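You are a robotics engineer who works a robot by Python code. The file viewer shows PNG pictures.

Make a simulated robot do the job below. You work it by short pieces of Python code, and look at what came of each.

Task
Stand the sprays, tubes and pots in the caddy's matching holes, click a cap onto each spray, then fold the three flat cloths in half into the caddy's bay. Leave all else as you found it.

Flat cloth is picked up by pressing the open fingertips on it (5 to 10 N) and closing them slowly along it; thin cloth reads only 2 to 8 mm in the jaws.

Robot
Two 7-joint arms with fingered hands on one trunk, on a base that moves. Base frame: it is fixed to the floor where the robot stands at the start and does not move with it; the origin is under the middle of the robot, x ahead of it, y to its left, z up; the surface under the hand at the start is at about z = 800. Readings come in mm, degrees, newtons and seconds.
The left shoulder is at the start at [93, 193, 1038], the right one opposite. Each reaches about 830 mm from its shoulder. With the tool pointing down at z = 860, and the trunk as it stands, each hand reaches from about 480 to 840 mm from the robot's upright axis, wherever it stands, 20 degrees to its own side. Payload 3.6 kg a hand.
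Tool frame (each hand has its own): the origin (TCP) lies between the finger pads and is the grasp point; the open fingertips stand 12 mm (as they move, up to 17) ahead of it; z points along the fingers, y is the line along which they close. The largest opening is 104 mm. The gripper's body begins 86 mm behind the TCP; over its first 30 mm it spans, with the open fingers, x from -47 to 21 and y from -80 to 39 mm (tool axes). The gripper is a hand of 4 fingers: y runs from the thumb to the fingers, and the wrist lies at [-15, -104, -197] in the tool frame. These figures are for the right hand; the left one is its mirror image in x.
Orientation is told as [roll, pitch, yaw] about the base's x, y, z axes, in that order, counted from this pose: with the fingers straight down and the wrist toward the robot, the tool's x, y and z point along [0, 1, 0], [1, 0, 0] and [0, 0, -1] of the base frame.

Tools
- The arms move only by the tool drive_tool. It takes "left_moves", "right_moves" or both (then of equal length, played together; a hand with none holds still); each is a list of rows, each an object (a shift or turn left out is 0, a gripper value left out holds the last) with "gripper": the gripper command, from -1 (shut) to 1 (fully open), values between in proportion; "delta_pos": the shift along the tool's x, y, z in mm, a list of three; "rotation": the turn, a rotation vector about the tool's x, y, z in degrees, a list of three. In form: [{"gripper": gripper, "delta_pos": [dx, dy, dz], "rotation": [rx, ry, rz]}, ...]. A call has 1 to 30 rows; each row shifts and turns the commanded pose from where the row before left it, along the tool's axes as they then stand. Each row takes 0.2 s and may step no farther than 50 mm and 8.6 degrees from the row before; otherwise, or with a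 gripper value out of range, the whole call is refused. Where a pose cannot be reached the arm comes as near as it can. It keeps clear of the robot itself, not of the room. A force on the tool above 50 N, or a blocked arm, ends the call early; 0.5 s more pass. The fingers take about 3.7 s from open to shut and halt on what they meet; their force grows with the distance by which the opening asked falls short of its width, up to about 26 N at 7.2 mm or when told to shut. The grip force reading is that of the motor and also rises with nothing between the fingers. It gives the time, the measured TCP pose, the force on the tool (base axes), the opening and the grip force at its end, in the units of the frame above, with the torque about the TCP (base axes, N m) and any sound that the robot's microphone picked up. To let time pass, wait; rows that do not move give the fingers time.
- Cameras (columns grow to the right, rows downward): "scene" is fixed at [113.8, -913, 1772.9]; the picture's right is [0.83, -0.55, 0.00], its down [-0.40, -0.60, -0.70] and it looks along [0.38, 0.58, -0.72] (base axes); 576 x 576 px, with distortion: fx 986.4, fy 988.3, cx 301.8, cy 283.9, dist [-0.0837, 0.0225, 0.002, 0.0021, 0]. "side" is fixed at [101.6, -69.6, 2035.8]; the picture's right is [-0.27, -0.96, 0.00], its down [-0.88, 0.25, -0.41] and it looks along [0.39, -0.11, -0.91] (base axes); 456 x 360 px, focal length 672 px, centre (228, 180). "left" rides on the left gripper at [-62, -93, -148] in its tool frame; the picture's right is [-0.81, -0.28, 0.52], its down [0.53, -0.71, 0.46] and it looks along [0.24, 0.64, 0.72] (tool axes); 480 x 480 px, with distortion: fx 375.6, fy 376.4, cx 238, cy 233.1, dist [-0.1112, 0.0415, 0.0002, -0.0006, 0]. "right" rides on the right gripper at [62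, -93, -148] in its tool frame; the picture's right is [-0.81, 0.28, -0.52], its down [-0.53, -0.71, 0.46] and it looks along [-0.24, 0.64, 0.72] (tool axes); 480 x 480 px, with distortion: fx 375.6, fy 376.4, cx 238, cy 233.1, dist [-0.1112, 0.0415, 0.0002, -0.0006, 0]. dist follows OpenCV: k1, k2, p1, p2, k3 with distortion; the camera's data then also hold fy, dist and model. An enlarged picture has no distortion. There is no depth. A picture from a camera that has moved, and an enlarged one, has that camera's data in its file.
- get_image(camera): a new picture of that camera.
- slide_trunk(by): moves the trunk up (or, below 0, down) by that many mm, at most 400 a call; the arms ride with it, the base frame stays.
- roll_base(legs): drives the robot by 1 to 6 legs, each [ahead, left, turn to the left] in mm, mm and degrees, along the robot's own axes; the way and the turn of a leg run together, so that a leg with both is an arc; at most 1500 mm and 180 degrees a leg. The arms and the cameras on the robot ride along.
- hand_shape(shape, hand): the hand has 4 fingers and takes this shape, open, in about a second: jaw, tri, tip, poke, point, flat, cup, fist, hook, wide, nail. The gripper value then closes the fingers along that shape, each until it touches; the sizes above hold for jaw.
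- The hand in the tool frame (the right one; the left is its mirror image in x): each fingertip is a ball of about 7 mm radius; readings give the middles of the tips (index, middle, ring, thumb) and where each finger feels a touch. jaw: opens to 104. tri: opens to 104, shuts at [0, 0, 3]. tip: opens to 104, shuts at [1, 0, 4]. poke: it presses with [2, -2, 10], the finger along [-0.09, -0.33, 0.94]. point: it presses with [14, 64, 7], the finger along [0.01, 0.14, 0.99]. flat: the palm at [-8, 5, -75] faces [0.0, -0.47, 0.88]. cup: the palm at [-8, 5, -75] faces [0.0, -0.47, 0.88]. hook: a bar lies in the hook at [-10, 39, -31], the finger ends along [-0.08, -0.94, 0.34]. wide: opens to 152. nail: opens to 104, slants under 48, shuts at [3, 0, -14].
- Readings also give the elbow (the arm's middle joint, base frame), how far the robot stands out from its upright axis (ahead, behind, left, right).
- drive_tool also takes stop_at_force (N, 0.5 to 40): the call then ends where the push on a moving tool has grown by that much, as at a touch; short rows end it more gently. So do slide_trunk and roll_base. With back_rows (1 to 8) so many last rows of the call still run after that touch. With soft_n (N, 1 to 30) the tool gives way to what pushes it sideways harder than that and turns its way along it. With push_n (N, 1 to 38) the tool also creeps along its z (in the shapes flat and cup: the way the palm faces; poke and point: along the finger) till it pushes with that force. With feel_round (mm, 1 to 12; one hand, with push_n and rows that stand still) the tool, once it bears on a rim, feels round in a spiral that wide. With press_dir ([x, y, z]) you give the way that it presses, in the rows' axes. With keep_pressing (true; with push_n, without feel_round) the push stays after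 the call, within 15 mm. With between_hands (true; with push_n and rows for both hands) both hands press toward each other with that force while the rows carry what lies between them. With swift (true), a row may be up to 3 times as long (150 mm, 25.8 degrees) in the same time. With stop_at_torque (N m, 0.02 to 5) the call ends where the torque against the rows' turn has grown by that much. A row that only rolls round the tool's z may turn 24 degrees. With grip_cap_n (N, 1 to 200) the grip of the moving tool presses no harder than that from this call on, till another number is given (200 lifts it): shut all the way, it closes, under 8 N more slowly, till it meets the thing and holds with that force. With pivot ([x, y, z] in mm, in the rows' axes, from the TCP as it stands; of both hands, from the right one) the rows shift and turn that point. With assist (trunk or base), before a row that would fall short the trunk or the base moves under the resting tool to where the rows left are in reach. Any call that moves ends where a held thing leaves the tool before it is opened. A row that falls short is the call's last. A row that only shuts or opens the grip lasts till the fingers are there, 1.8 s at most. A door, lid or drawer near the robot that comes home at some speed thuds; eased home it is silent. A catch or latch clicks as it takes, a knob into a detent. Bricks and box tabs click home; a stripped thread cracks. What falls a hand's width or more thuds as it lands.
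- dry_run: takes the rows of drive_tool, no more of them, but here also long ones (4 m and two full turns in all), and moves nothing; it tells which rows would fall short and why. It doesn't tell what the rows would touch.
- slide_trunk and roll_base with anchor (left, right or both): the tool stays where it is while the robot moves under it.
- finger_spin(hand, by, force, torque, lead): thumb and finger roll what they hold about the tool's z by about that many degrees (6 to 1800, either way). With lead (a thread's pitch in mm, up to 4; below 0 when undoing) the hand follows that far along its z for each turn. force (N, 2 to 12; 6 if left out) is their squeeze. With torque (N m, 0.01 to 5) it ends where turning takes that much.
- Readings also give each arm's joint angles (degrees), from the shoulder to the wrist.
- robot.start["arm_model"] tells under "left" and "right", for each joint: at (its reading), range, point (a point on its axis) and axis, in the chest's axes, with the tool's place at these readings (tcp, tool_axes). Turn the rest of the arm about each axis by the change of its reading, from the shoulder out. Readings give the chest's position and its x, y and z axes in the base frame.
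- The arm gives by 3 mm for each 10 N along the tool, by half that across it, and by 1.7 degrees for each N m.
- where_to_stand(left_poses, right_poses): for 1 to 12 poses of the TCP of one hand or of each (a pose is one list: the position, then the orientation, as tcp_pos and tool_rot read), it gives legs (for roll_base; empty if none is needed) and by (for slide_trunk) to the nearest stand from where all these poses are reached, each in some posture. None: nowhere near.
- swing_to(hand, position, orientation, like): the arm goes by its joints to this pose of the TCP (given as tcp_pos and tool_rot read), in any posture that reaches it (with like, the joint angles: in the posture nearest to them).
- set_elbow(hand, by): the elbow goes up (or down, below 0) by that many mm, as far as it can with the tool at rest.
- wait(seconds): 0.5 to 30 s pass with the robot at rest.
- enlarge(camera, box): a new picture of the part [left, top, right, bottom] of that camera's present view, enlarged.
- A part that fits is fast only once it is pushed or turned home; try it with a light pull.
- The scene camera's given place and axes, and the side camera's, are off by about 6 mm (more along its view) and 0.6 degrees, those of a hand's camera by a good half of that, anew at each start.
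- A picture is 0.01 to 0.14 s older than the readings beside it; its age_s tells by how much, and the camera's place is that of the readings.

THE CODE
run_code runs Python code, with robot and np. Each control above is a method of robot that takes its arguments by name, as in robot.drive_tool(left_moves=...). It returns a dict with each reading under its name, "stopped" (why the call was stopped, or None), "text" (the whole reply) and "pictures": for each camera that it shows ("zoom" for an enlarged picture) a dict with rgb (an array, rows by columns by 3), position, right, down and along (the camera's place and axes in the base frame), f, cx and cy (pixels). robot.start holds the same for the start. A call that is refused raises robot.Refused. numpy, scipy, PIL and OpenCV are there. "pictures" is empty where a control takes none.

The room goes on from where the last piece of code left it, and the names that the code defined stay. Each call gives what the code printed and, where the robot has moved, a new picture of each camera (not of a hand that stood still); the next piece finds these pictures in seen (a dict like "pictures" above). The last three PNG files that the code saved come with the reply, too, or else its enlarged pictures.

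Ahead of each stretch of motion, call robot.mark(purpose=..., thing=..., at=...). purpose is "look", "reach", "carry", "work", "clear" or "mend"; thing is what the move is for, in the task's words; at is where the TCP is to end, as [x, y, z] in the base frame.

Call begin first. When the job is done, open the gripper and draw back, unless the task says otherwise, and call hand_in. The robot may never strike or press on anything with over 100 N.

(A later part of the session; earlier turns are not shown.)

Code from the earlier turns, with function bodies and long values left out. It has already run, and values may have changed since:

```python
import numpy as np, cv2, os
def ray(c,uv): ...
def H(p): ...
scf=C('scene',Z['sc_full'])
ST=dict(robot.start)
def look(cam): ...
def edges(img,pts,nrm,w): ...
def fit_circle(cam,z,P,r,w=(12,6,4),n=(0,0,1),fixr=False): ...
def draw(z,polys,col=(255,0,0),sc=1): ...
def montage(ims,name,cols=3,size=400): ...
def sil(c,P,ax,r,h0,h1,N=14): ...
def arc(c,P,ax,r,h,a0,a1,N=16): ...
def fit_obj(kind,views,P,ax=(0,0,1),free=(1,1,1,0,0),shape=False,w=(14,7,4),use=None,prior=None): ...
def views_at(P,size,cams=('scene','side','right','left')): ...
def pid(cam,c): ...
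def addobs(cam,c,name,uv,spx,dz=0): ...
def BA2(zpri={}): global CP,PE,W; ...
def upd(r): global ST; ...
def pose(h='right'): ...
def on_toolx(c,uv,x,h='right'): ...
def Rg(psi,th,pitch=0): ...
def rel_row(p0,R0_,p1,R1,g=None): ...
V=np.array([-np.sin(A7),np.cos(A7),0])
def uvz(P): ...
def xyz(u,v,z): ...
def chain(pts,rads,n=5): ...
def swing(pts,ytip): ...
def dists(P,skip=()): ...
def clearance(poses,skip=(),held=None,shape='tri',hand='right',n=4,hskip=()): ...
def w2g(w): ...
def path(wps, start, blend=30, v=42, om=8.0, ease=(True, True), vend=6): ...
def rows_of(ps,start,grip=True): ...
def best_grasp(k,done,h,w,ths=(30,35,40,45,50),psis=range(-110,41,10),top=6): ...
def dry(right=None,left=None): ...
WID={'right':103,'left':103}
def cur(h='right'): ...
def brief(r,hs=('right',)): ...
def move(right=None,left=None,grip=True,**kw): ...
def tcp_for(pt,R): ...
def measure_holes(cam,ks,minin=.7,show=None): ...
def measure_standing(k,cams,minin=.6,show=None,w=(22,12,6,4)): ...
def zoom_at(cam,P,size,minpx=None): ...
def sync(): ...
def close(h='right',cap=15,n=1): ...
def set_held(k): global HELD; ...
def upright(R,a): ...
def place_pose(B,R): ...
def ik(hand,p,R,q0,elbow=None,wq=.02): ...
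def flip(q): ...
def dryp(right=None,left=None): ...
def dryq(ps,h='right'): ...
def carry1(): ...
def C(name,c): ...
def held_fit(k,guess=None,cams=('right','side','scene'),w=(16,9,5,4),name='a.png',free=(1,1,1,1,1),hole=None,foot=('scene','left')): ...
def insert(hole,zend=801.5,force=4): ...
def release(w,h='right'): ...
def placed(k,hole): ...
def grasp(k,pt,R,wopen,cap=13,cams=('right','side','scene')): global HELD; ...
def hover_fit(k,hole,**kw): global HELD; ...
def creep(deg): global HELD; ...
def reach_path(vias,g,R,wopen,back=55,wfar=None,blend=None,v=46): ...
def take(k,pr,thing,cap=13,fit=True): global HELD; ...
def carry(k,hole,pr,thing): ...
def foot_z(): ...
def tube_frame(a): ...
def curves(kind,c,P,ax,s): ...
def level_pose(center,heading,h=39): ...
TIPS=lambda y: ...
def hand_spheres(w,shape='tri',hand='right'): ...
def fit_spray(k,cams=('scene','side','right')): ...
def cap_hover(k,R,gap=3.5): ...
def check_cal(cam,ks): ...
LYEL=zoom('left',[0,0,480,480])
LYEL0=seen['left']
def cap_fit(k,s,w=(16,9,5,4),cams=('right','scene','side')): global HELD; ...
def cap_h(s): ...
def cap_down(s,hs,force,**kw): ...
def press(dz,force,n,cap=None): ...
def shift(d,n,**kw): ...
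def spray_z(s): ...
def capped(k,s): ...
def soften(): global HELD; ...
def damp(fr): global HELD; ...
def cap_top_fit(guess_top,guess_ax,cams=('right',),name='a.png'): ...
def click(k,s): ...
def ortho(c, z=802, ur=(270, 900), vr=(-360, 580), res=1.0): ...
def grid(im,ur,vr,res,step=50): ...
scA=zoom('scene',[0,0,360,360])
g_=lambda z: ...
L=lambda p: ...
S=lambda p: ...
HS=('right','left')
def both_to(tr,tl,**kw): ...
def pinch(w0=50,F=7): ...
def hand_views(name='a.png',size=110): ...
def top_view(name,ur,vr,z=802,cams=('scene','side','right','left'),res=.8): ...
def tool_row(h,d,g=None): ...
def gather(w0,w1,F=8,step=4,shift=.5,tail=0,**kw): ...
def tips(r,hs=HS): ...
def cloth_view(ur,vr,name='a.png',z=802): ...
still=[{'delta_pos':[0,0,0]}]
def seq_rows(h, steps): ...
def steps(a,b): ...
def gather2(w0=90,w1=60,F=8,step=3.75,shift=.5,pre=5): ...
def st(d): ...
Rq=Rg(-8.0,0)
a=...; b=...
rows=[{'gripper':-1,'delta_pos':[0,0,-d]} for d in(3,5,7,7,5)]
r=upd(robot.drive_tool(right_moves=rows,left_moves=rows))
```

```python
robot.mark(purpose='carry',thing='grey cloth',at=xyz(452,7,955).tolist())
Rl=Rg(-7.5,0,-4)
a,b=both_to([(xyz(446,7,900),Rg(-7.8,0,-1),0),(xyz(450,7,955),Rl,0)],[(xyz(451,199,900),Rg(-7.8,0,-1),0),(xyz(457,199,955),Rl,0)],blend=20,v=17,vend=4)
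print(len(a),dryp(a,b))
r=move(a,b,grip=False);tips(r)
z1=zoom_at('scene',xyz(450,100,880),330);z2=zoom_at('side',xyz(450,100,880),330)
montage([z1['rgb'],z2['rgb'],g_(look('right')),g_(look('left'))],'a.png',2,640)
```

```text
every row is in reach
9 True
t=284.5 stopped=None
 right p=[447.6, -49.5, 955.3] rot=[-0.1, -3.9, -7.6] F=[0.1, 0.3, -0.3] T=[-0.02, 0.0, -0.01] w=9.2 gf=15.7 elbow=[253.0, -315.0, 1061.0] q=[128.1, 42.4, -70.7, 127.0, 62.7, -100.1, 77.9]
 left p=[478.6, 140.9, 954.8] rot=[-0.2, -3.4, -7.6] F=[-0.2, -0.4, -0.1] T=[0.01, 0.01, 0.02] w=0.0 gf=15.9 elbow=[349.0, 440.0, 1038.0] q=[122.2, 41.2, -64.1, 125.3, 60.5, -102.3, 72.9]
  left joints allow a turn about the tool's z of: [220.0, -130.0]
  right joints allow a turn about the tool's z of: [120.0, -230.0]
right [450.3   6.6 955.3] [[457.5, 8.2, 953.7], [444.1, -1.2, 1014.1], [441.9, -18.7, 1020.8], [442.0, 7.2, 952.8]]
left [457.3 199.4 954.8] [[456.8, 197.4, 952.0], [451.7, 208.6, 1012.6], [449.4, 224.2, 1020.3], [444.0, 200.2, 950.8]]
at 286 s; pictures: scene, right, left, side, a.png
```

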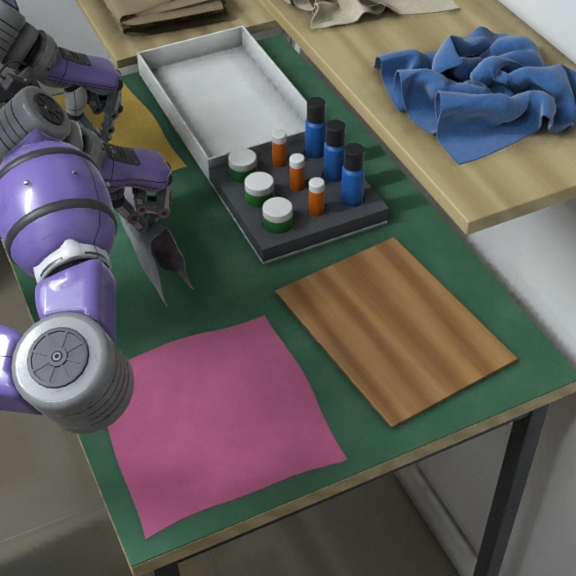

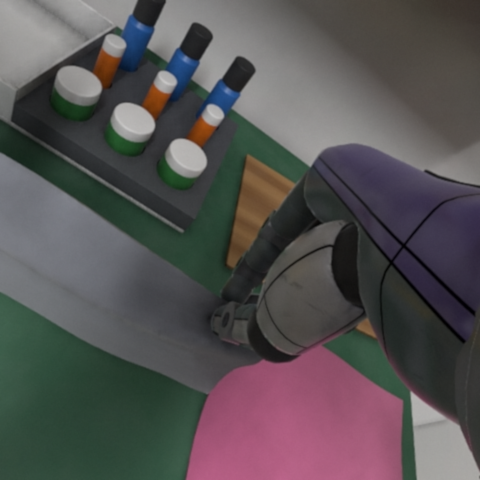

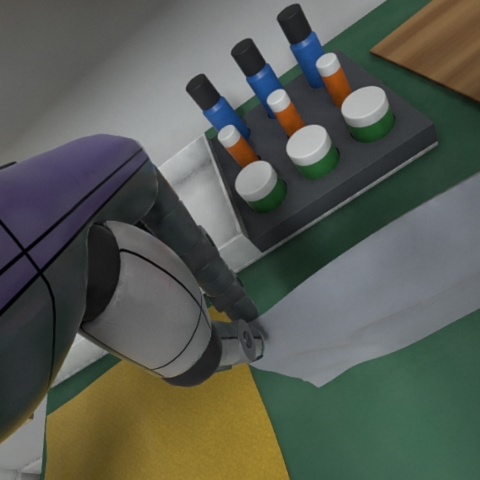

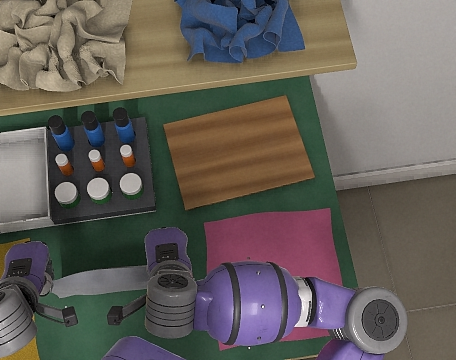

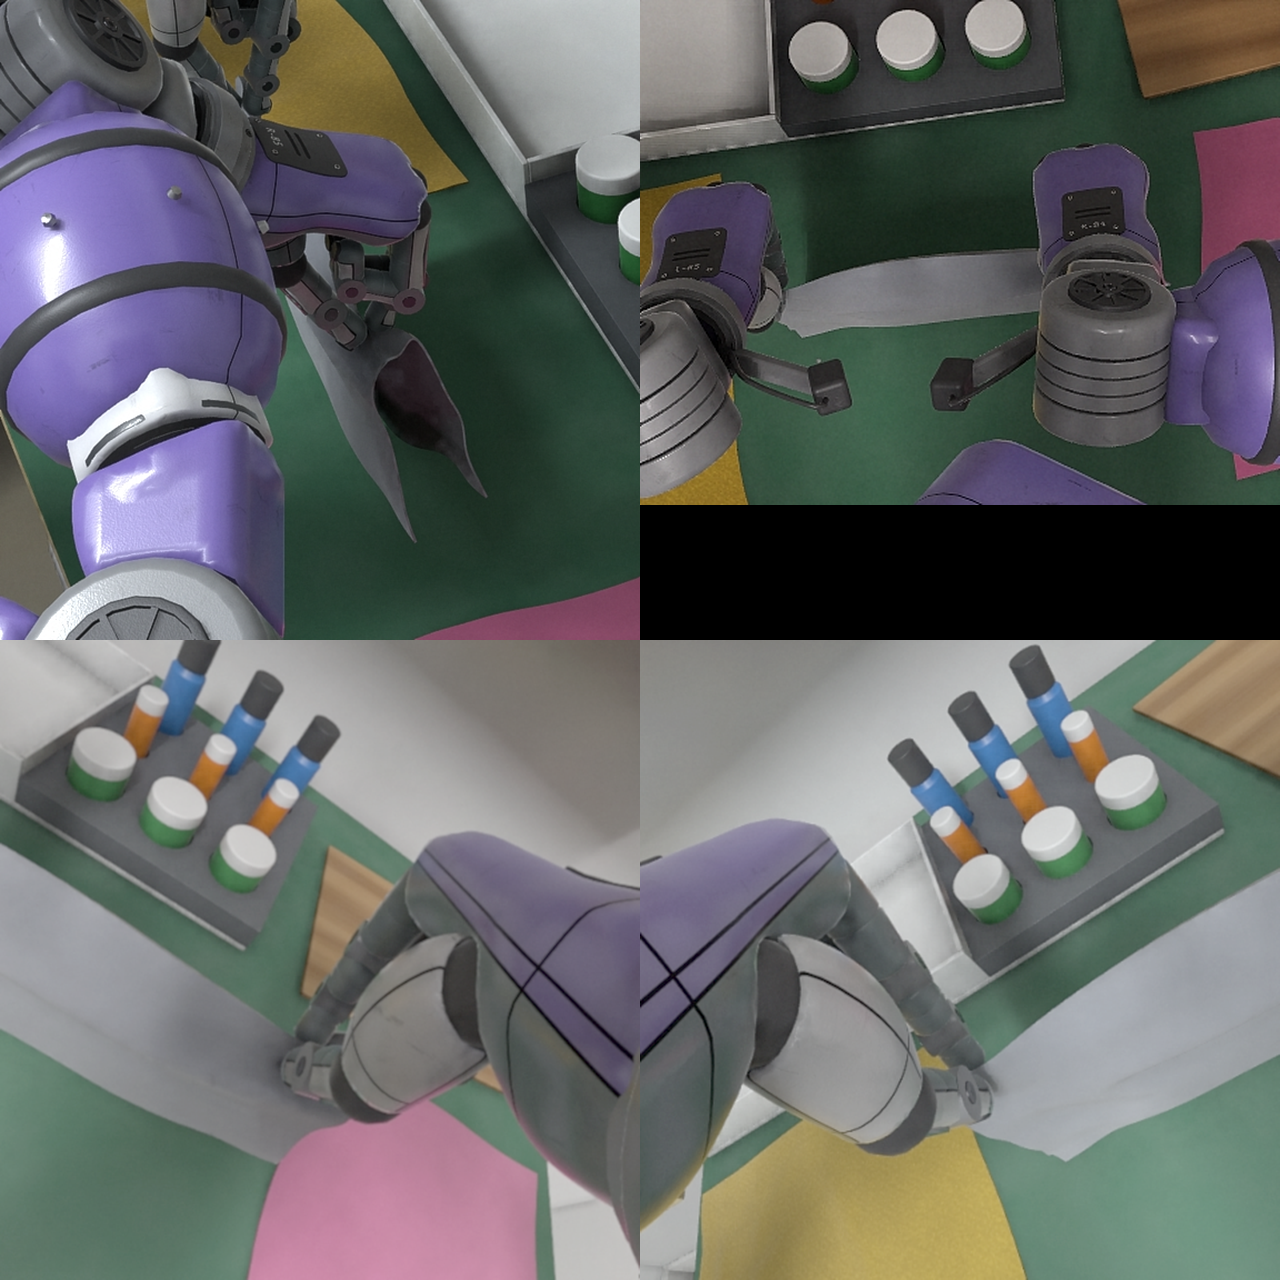

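```python
def onv(c,uv,v):
    o,d=ray(c,uv);return uvz(o+d*(v-o@V)/(d@V))
c=C('scene',z1)
for px in[(415,541),(487,497),(412,338),(374,385)]:
    print([onv(c,np.array(px)*576/640,v) for v in(-26,-18,-10)])
print(ST['robot x, y, heading'],uvz(np.r_[ST['robot x, y, heading'][:2],0]))
# reach check from present base, same relative lateral position
for pit in(-5,-15,-25):
  for uu in(735,760):
    Rb=Rg(-7.15,0,pit)
    a,b=both_to([(xyz(640,7,945),Rb,0),(xyz(uu,7,822),Rb,0)],[(xyz(647,199,945),Rb,0),(xyz(uu+7,199,822),Rb,0)],blend=40,v=25)
    print(pit,uu,len(a),end=' ');dryp(a,b)
    sh=lambda ps,w:[(p+V*279,R,w) for p,R,_ in ps]
    print('   ',clearance(sh(a,4),shape='tri',hand='right',n=4),clearance(sh(b,4),shape='tri',hand='left',n=4))
```

```text
[array([448.9, -26. , 835.1]), array([450.9, -18. , 826.5]), array([452.9, -10. , 817.8])]
[array([489., -26., 849.]), array([491.4, -18. , 840.4]), array([493.8, -10. , 831.9])]
[array([461.6, -26. , 968.5]), array([463.7, -18. , 961. ]), array([465.9, -10. , 953.6])]
[array([440.2, -26. , 947. ]), array([442.2, -18. , 939.4]), array([444.1, -10. , 931.7])]
[-36.5, 105.8, -7.0] [-49.4 100.4   0. ]
-5 735 16 every row is in reach
    [(11, 'table', 'thumb'), (22, 'bayF', 'middle'), (32, 'bayR', 'ring'), (43, 'caddy', 'ring')] [(11, 'table', 'thumb'), (15, 'bayF', 'middle'), (32, 'bayL', 'ring'), (55, 'shelf', 'wrist')]
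-5 760 17 left hand would fall short: row 17 (row 17: the arm is stretched; short by 8.0 mm and 0.0 degrees; the last pose is in reach with the trunk moved by -50.0 mm; with assist the robot looks for a place from which the rows are in reach)
    [(-1, 'bayF', 'middle'), (11, 'table', 'thumb'), (32, 'bayR', 'ring'), (40, 'CA', 'palm')] [(-6, 'bayF', 'middle'), (11, 'table', 'thumb'), (32, 'bayL', 'ring'), (44, 'shelf', 'wrist')]
-15 735 16 every row is in reach
    [(9, 'table', 'thumb'), (30, 'bayF', 'middle'), (32, 'bayR', 'ring'), (43, 'caddy', 'ring')] [(9, 'table', 'thumb'), (23, 'bayF', 'middle'), (32, 'bayL', 'ring'), (59, 'bayN', 'palm')]
-15 760 17 every row is in reach
    [(7, 'bayF', 'middle'), (9, 'table', 'thumb'), (32, 'bayR', 'ring'), (41, 'CA', 'palm')] [(0, 'bayF', 'middle'), (9, 'table', 'thumb'), (32, 'bayL', 'ring'), (70, 'bayN', 'palm')]
-25 735 16 every row is in reach
    [(8, 'table', 'thumb'), (32, 'bayR', 'ring'), (35, 'bayN', 'palm'), (37, 'bayF', 'middle')] [(8, 'table', 'thumb'), (30, 'bayF', 'middle'), (32, 'bayL', 'ring'), (36, 'bayN', 'palm')]
-25 760 17 every row is in reach
    [(8, 'table', 'thumb'), (13, 'bayF', 'middle'), (32, 'bayR', 'ring'), (41, 'bayN', 'palm')] [(6, 'bayF', 'middle'), (8, 'table', 'thumb'), (32, 'bayL', 'ring'), (44, 'bayN', 'palm')]
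at 288 s; pictures: scene, side
```

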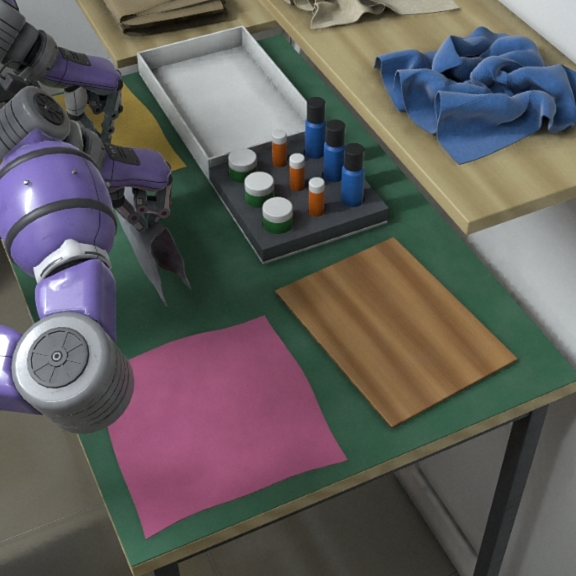

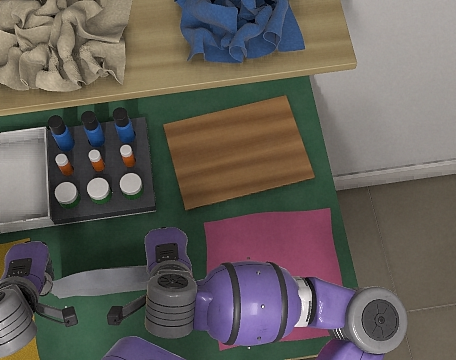

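```python
robot.mark(purpose='carry',thing='grey cloth',at=xyz(450,289,955).tolist())
r=upd(robot.roll_base(legs=[[0,282,0]]));brief(r,HS);tips(r)
print(r['robot x, y, heading'],uvz(np.r_[r['robot x, y, heading'][:2],0]))
z1=zoom_at('scene',xyz(520,380,880),420)
montage([z1['rgb'],look('side')['rgb'],g_(look('right')),g_(look('left'))],'a.png',2,640)
```

```text
t=291.4 stopped=None
 right p=[482.2, 231.8, 955.1] rot=[-0.2, -3.9, -7.8] F=[0.3, 0.3, -0.2] T=[0.01, 0.04, 0.01] w=9.2 gf=15.7 elbow=[287.0, -33.9, 1061.0] q=[128.1, 42.4, -70.7, 127.0, 62.7, -100.1, 77.9]
 left p=[513.8, 421.9, 955.2] rot=[0.1, -3.7, -7.8] F=[0.1, -0.1, 0.1] T=[-0.02, 0.02, -0.02] w=0.0 gf=16.5 elbow=[386.0, 720.0, 1039.0] q=[122.4, 41.0, -64.3, 125.4, 60.2, -102.6, 72.8]
right [449.6 290.  955.1] [[456.8, 291.6, 953.5], [443.4, 282.4, 1013.9], [441.1, 264.8, 1020.7], [441.4, 290.6, 952.6]]
left [457.3 482.6 955.2] [[456.8, 480.6, 952.4], [451.3, 491.5, 1013.0], [449.1, 507.0, 1020.8], [444.9, 484.3, 951.3]]
[-0.4, 388.9, -7.1] [-48.8 385.8   0. ]
at 293 s; pictures: scene, right, left, side, a.png
```

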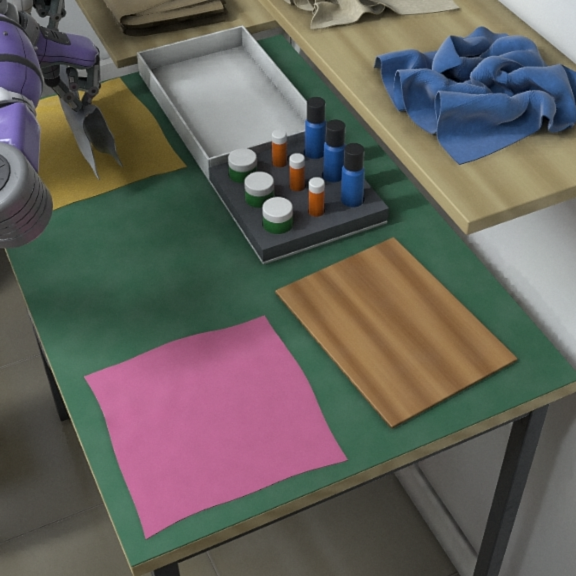

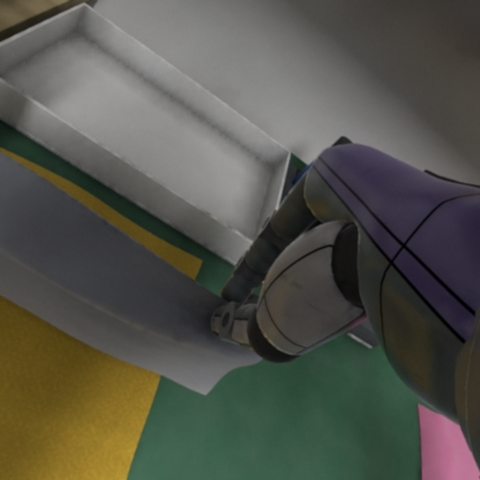

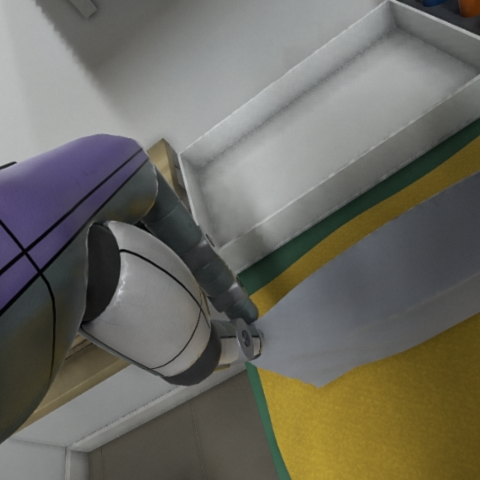

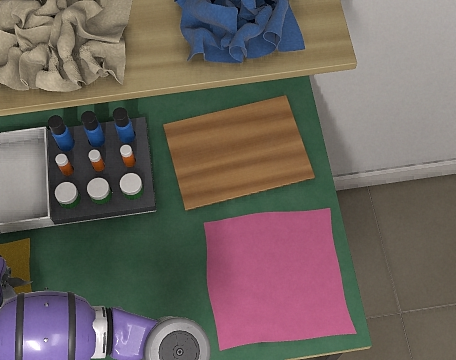

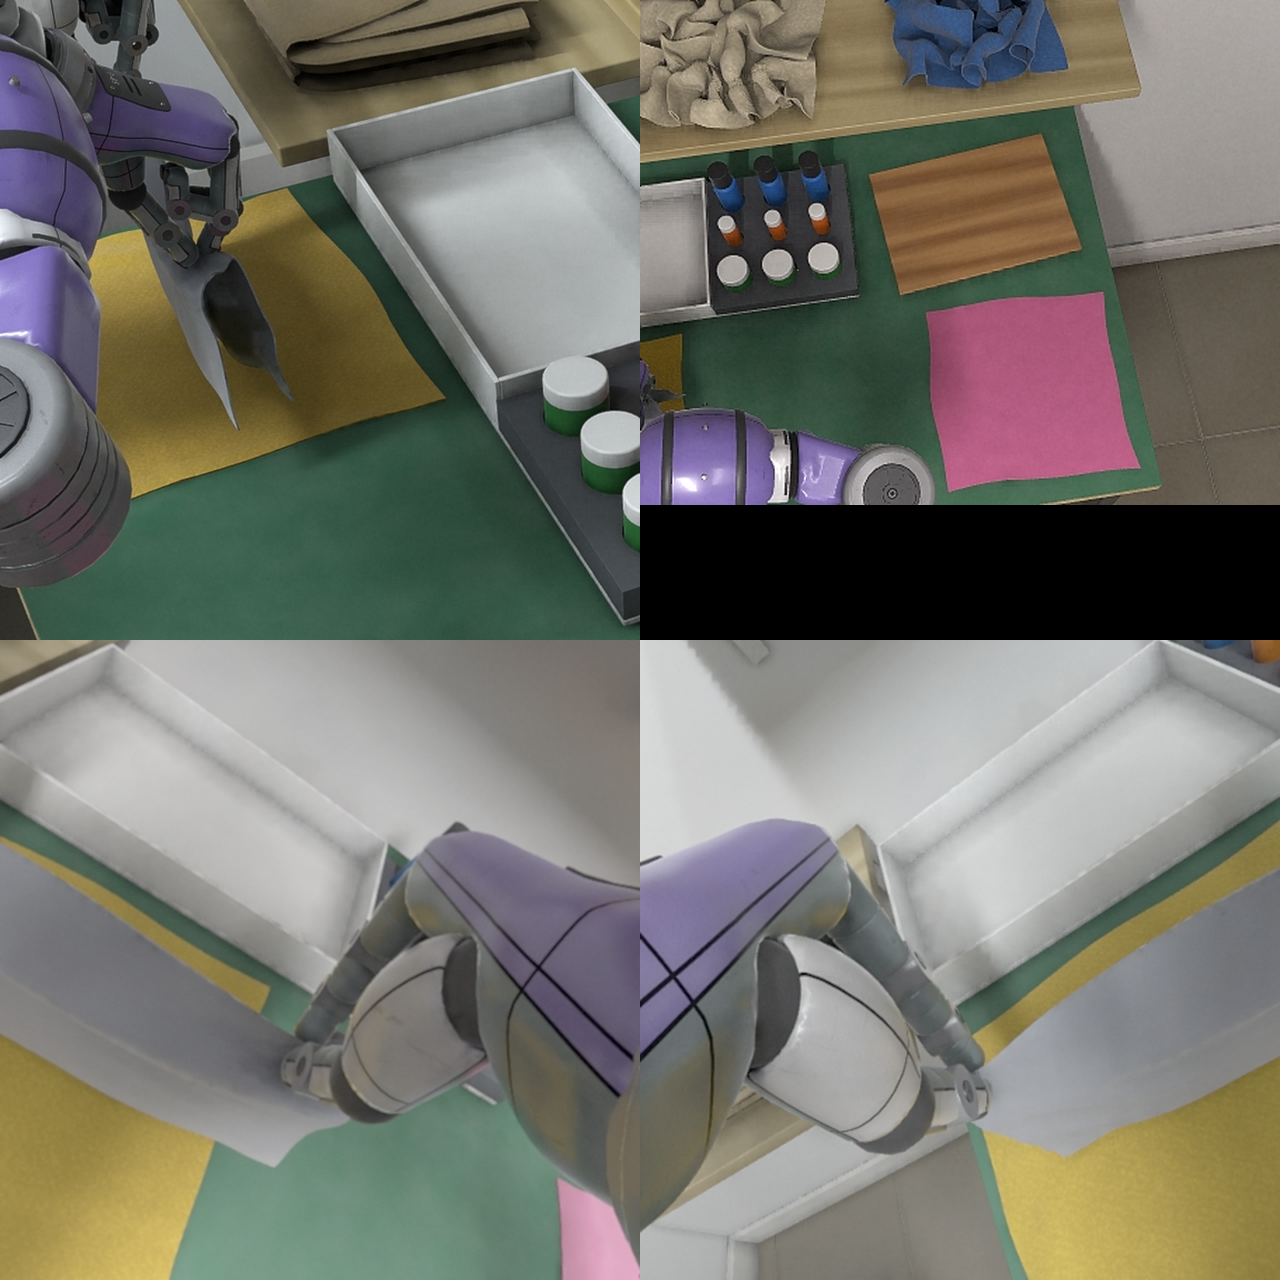

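```python
def lay_path(vr,vl,du_r=0,du_l=0,z0=938,uend=755,zend=820.5,pit=-15):
    W=[(570,z0,pit*.8),(680,z0-54,pit),(uend-22,zend+21,pit),(uend,zend,pit)]
    return both_to([(xyz(u+du_r,vr,z),Rg(-7.15,0,p),0) for u,z,p in W],[(xyz(u+du_l,vl,z),Rg(-7.15,0,p),0) for u,z,p in W],blend=[50,35,12],v=20,vend=4)
a,b=lay_path(288,480.6,0,7)
print(len(a),dryp(a,b))
print(clearance([(p,R,4) for p,R,_ in a],shape='tri',hand='right',n=5),clearance([(p,R,4) for p,R,_ in b],shape='tri',hand='left',n=5))
robot.mark(purpose='carry',thing='grey cloth',at=a[-1][0].tolist())
r=move(a,b,grip=False);tips(r)
def bay_view(name='a.png'):
    z1=zoom_at('scene',xyz(700,380,815),400)
    ur,vr=(570,830),(200,560)
    ims=[z1['rgb'],grid(ortho(C('scene',z1),810,ur,vr,.55),ur,vr,.55)]+[grid(ortho(C(n,look(n)),810,ur,vr,.55),ur,vr,.55) for n in('left','right')]
    montage(ims,name,2,680)
bay_view()
```

```text
every row is in reach
20 True
[(8, 'table', 'thumb'), (11, 'bayF', 'middle'), (33, 'bayR', 'ring'), (44, 'caddy', 'ring'), (45, 'CA', 'palm')] [(4, 'bayF', 'middle'), (8, 'table', 'thumb'), (29, 'bayL', 'ring'), (51, 'bayN', 'thumb'), (69, 'side', 'ring')]
t=297.2 stopped=None
 right p=[784.5, 190.5, 821.5] rot=[0.0, -14.9, -7.0] F=[-0.2, 0.6, 1.0] T=[-0.03, 0.04, -0.03] w=9.0 gf=16.1 elbow=[360.0, 96.0, 991.0] q=[115.5, 14.7, -78.2, 48.2, 42.3, -48.4, 45.6]
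 left p=[815.2, 380.7, 822.0] rot=[0.1, -14.8, -7.2] F=[-0.9, -0.4, 3.6] T=[0.03, 0.07, 0.02] w=0.0 gf=16.2 elbow=[420.0, 565.0, 986.0] q=[114.1, 11.7, -72.6, 43.5, 39.9, -48.5, 41.4]
  left joints allow a turn about the tool's z of: [20.0, -30.0]
  right joints allow a turn about the tool's z of: [40.0, -20.0]
right [754.7 286.7 821.5] [[762.1, 288.4, 821.3], [737.5, 278.7, 878.1], [734.2, 261.1, 884.2], [747.1, 287.1, 817.5]]
left [761.5 479.2 822. ] [[761.5, 477.2, 819.1], [744.4, 488.1, 877.6], [740.6, 503.6, 884.8], [750.1, 480.8, 815.8]]
at 297 s; pictures: scene, right, left, side, a.png
```

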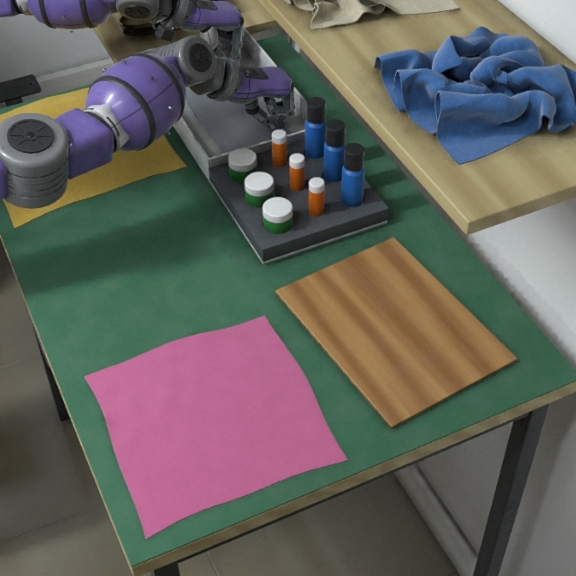

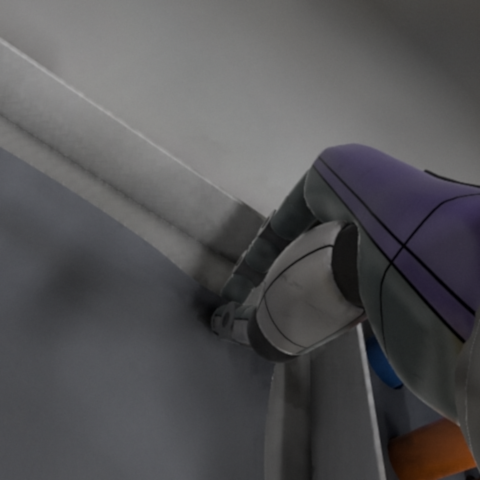

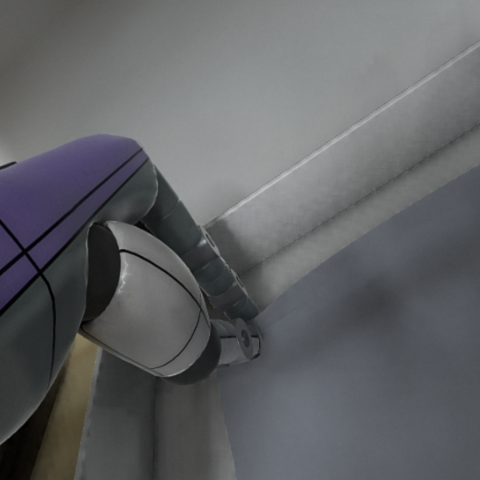

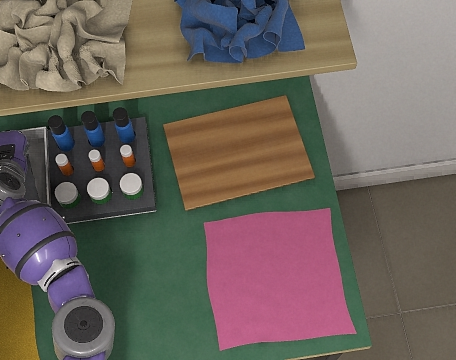

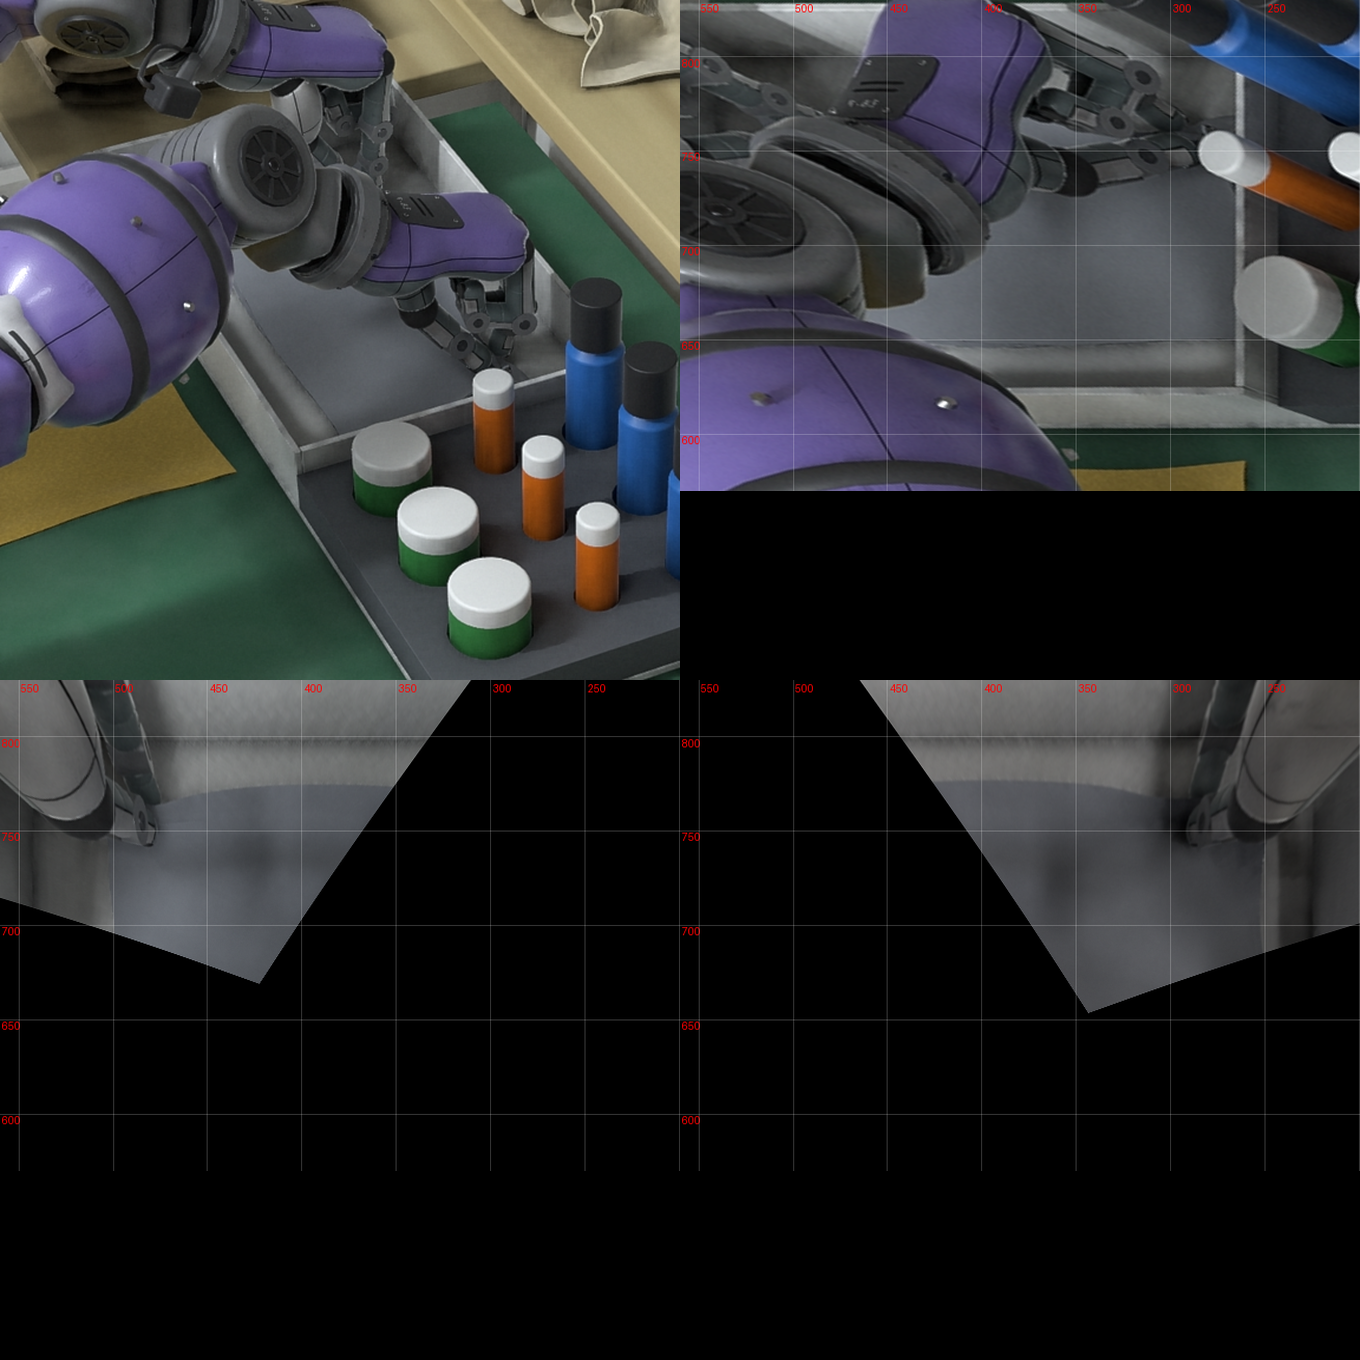

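```python
robot.mark(purpose='clear',thing='grey cloth',at=xyz(735,288,885).tolist())
r=upd(robot.drive_tool(**{h+'_moves':[tool_row(h,[0,0,3.5]),tool_row(h,[0,0,1],w2g(20)),tool_row(h,[0,0,1]),tool_row(h,[0,0,1]),tool_row(h,[0,0,2])] for h in HS},grip_cap_n=200));brief(r,HS)
WID.update(right=20,left=20)
Rb=Rg(-7.15,0,-15)
a,b=both_to([(xyz(753,287,850),Rb,24),(xyz(735,288,885),Rb,32)],[(xyz(759,479.5,850),Rb,24),(xyz(738,481,885),Rb,32)],blend=15,v=18,vend=8)
r=move(a,b);tips(r)
bay_view()
```

```text
t=298.6 stopped=None
 right p=[785.2, 190.3, 828.8] rot=[0.0, -14.9, -7.0] F=[0.1, 0.0, 0.3] T=[-0.01, 0.05, -0.01] w=19.6 gf=0.1 elbow=[361.0, 96.0, 995.0] q=[116.1, 14.8, -77.8, 48.5, 42.6, -49.2, 45.2]
 left p=[815.6, 381.1, 829.1] rot=[0.1, -14.8, -7.2] F=[-0.2, 0.0, 0.3] T=[0.0, 0.01, 0.0] w=21.6 gf=0.1 elbow=[421.0, 567.0, 989.0] q=[114.6, 12.0, -72.3, 44.2, 40.1, -49.4, 41.2]
  left joints allow a turn about the tool's z of: [20.0, -30.0]
  right joints allow a turn about the tool's z of: [40.0, -30.0]
t=300.2 stopped=None
 right p=[764.8, 194.5, 885.3] rot=[-0.1, -14.9, -7.1] F=[0.0, 0.0, -0.1] T=[-0.02, 0.01, 0.0] w=32.8 gf=0.2 elbow=[354.0, 70.0, 1022.0] q=[120.9, 19.7, -78.4, 60.1, 44.8, -57.5, 48.2]
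 left p=[792.4, 385.5, 884.7] rot=[-0.2, -15.2, -7.0] F=[0.0, 0.0, 0.0] T=[-0.01, 0.0, 0.0] w=32.2 gf=0.1 elbow=[422.0, 602.0, 1009.0] q=[118.0, 18.5, -72.3, 58.9, 40.9, -58.8, 45.6]
  left joints allow a turn about the tool's z of: [50.0, -50.0]
  right joints allow a turn about the tool's z of: [50.0, -50.0]
right [734.6 288.2 885.3] [[757.9, 288.0, 887.0], [719.3, 278.9, 929.5], [713.4, 263.2, 936.2], [712.2, 288.5, 875.9]]
left [738.3 481.1 884.7] [[762.0, 481.1, 887.4], [722.9, 489.2, 929.0], [716.9, 506.0, 935.6], [716.2, 481.4, 875.4]]
at 300 s; pictures: scene, right, left, side, a.png
```

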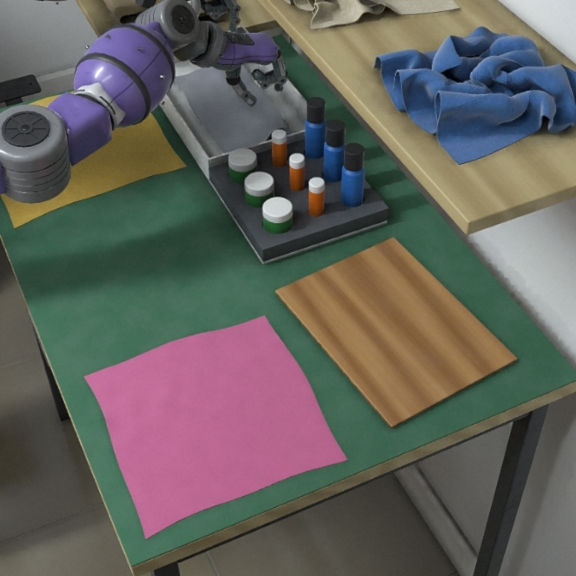

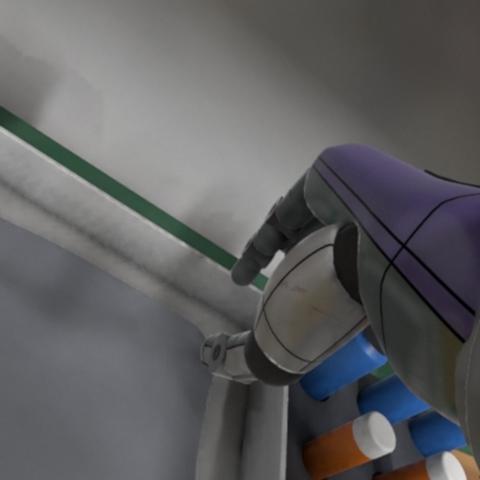

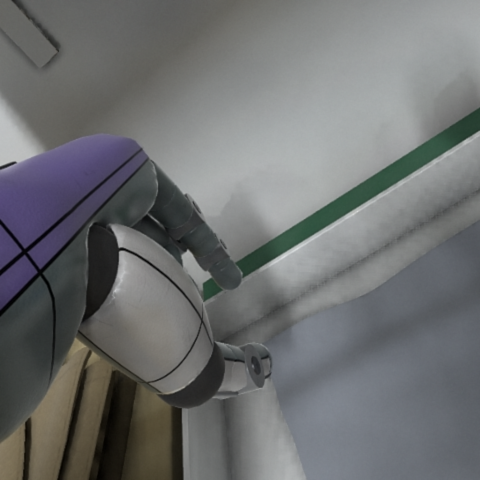

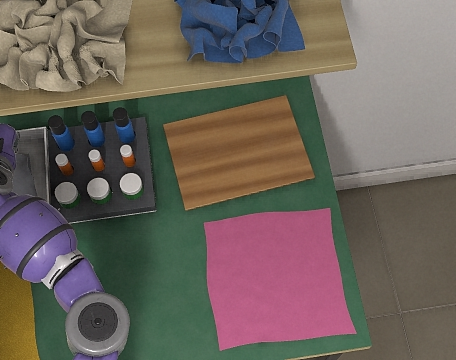

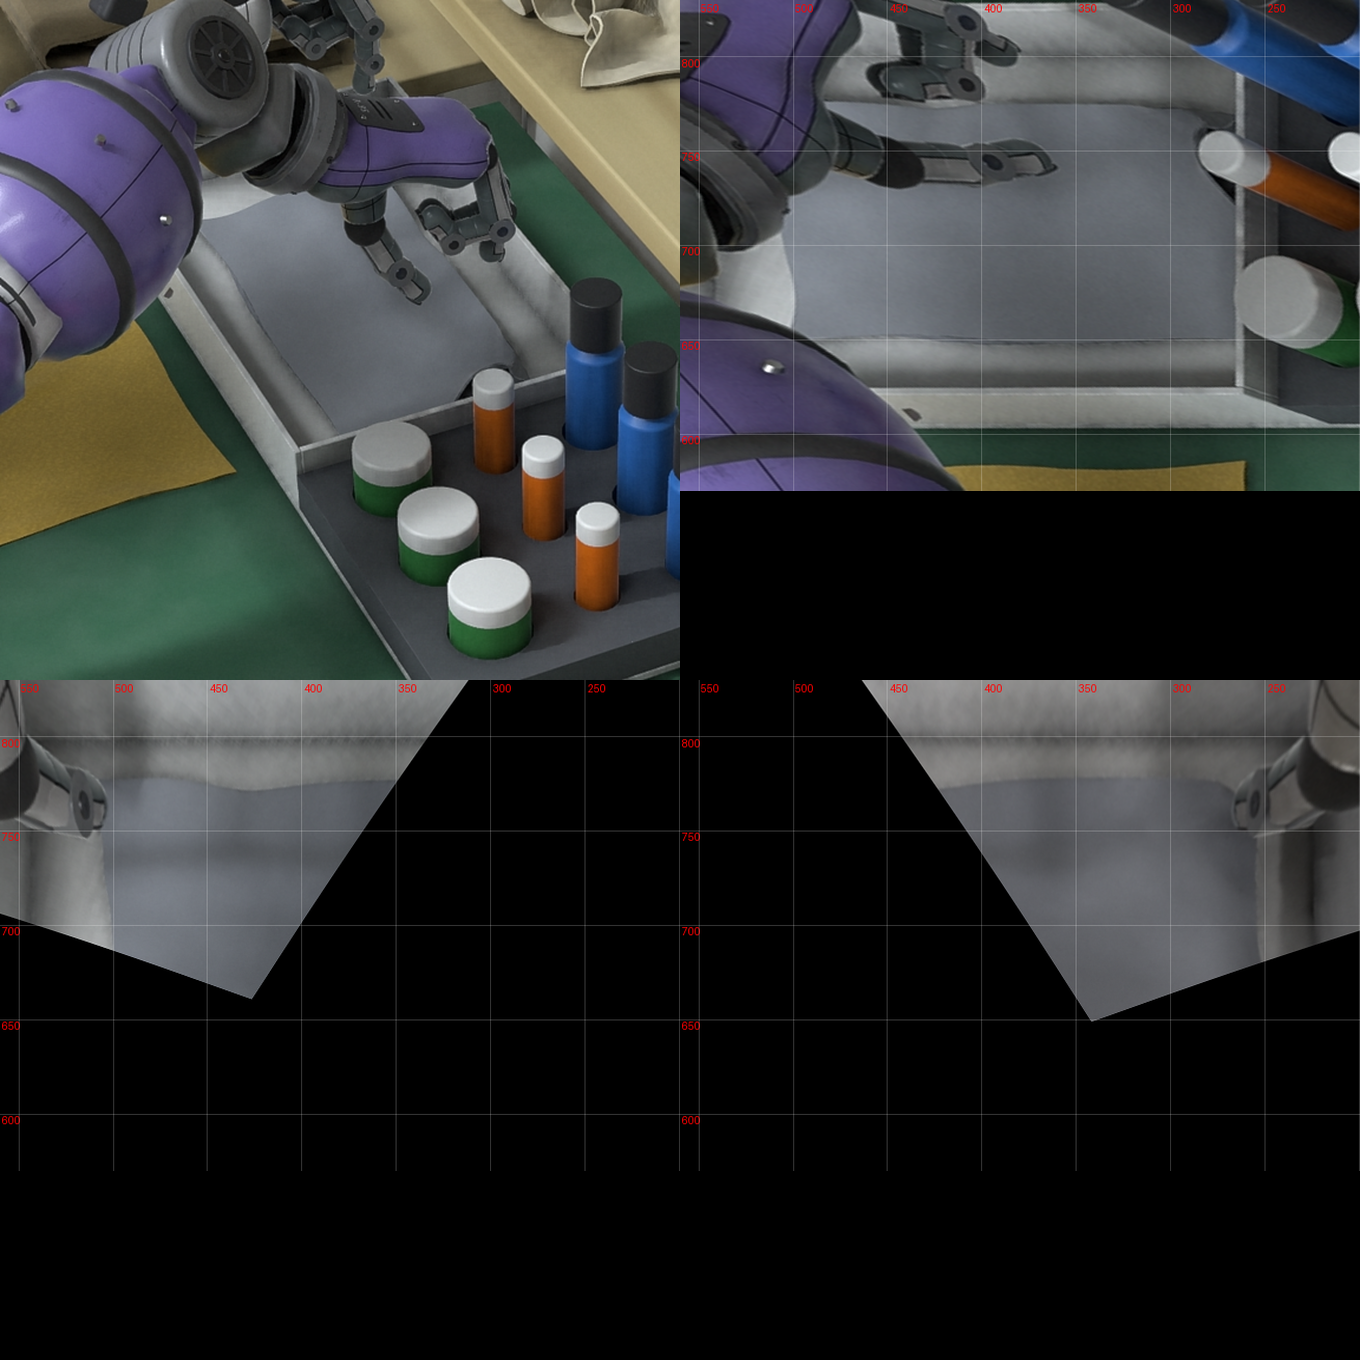

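```python
ur,vr=(270,610),(230,580)
z1=zoom_at('scene',xyz(440,400,803),450)
ims=[grid(ortho(C('scene',z1),803,ur,vr,.5),ur,vr,.5),grid(ortho(C('scene',robot.start['pictures']['scene']),803,ur,vr,.5),ur,vr,.5)]
montage(ims,'a.png',2,700)
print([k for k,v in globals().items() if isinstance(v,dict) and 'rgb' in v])
```

```text
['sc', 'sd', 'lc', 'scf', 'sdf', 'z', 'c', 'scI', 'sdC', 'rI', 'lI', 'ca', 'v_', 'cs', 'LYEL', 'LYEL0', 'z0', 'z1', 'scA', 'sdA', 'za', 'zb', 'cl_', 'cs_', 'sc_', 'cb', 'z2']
at 300 s; pictures: a.png
```

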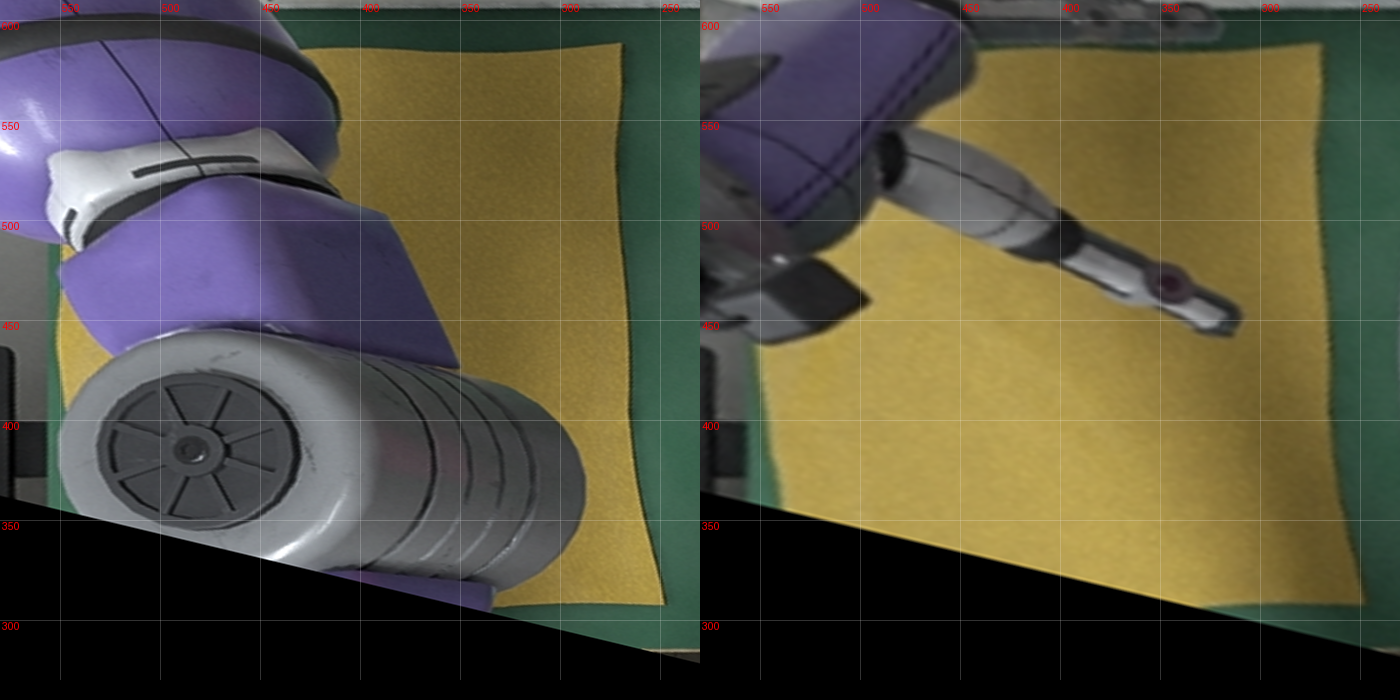

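```python
ims=[]
for p in (LYEL,LYEL0):
    ims.append(grid(ortho(C('left',p),803,ur,vr,.5),ur,vr,.5))
for p in (scf,scA):
    ims.append(grid(ortho(C('scene',p),803,ur,vr,.5),ur,vr,.5))
montage(ims,'a.png',2,700)
```

```text
at 300 s; pictures: a.png
```

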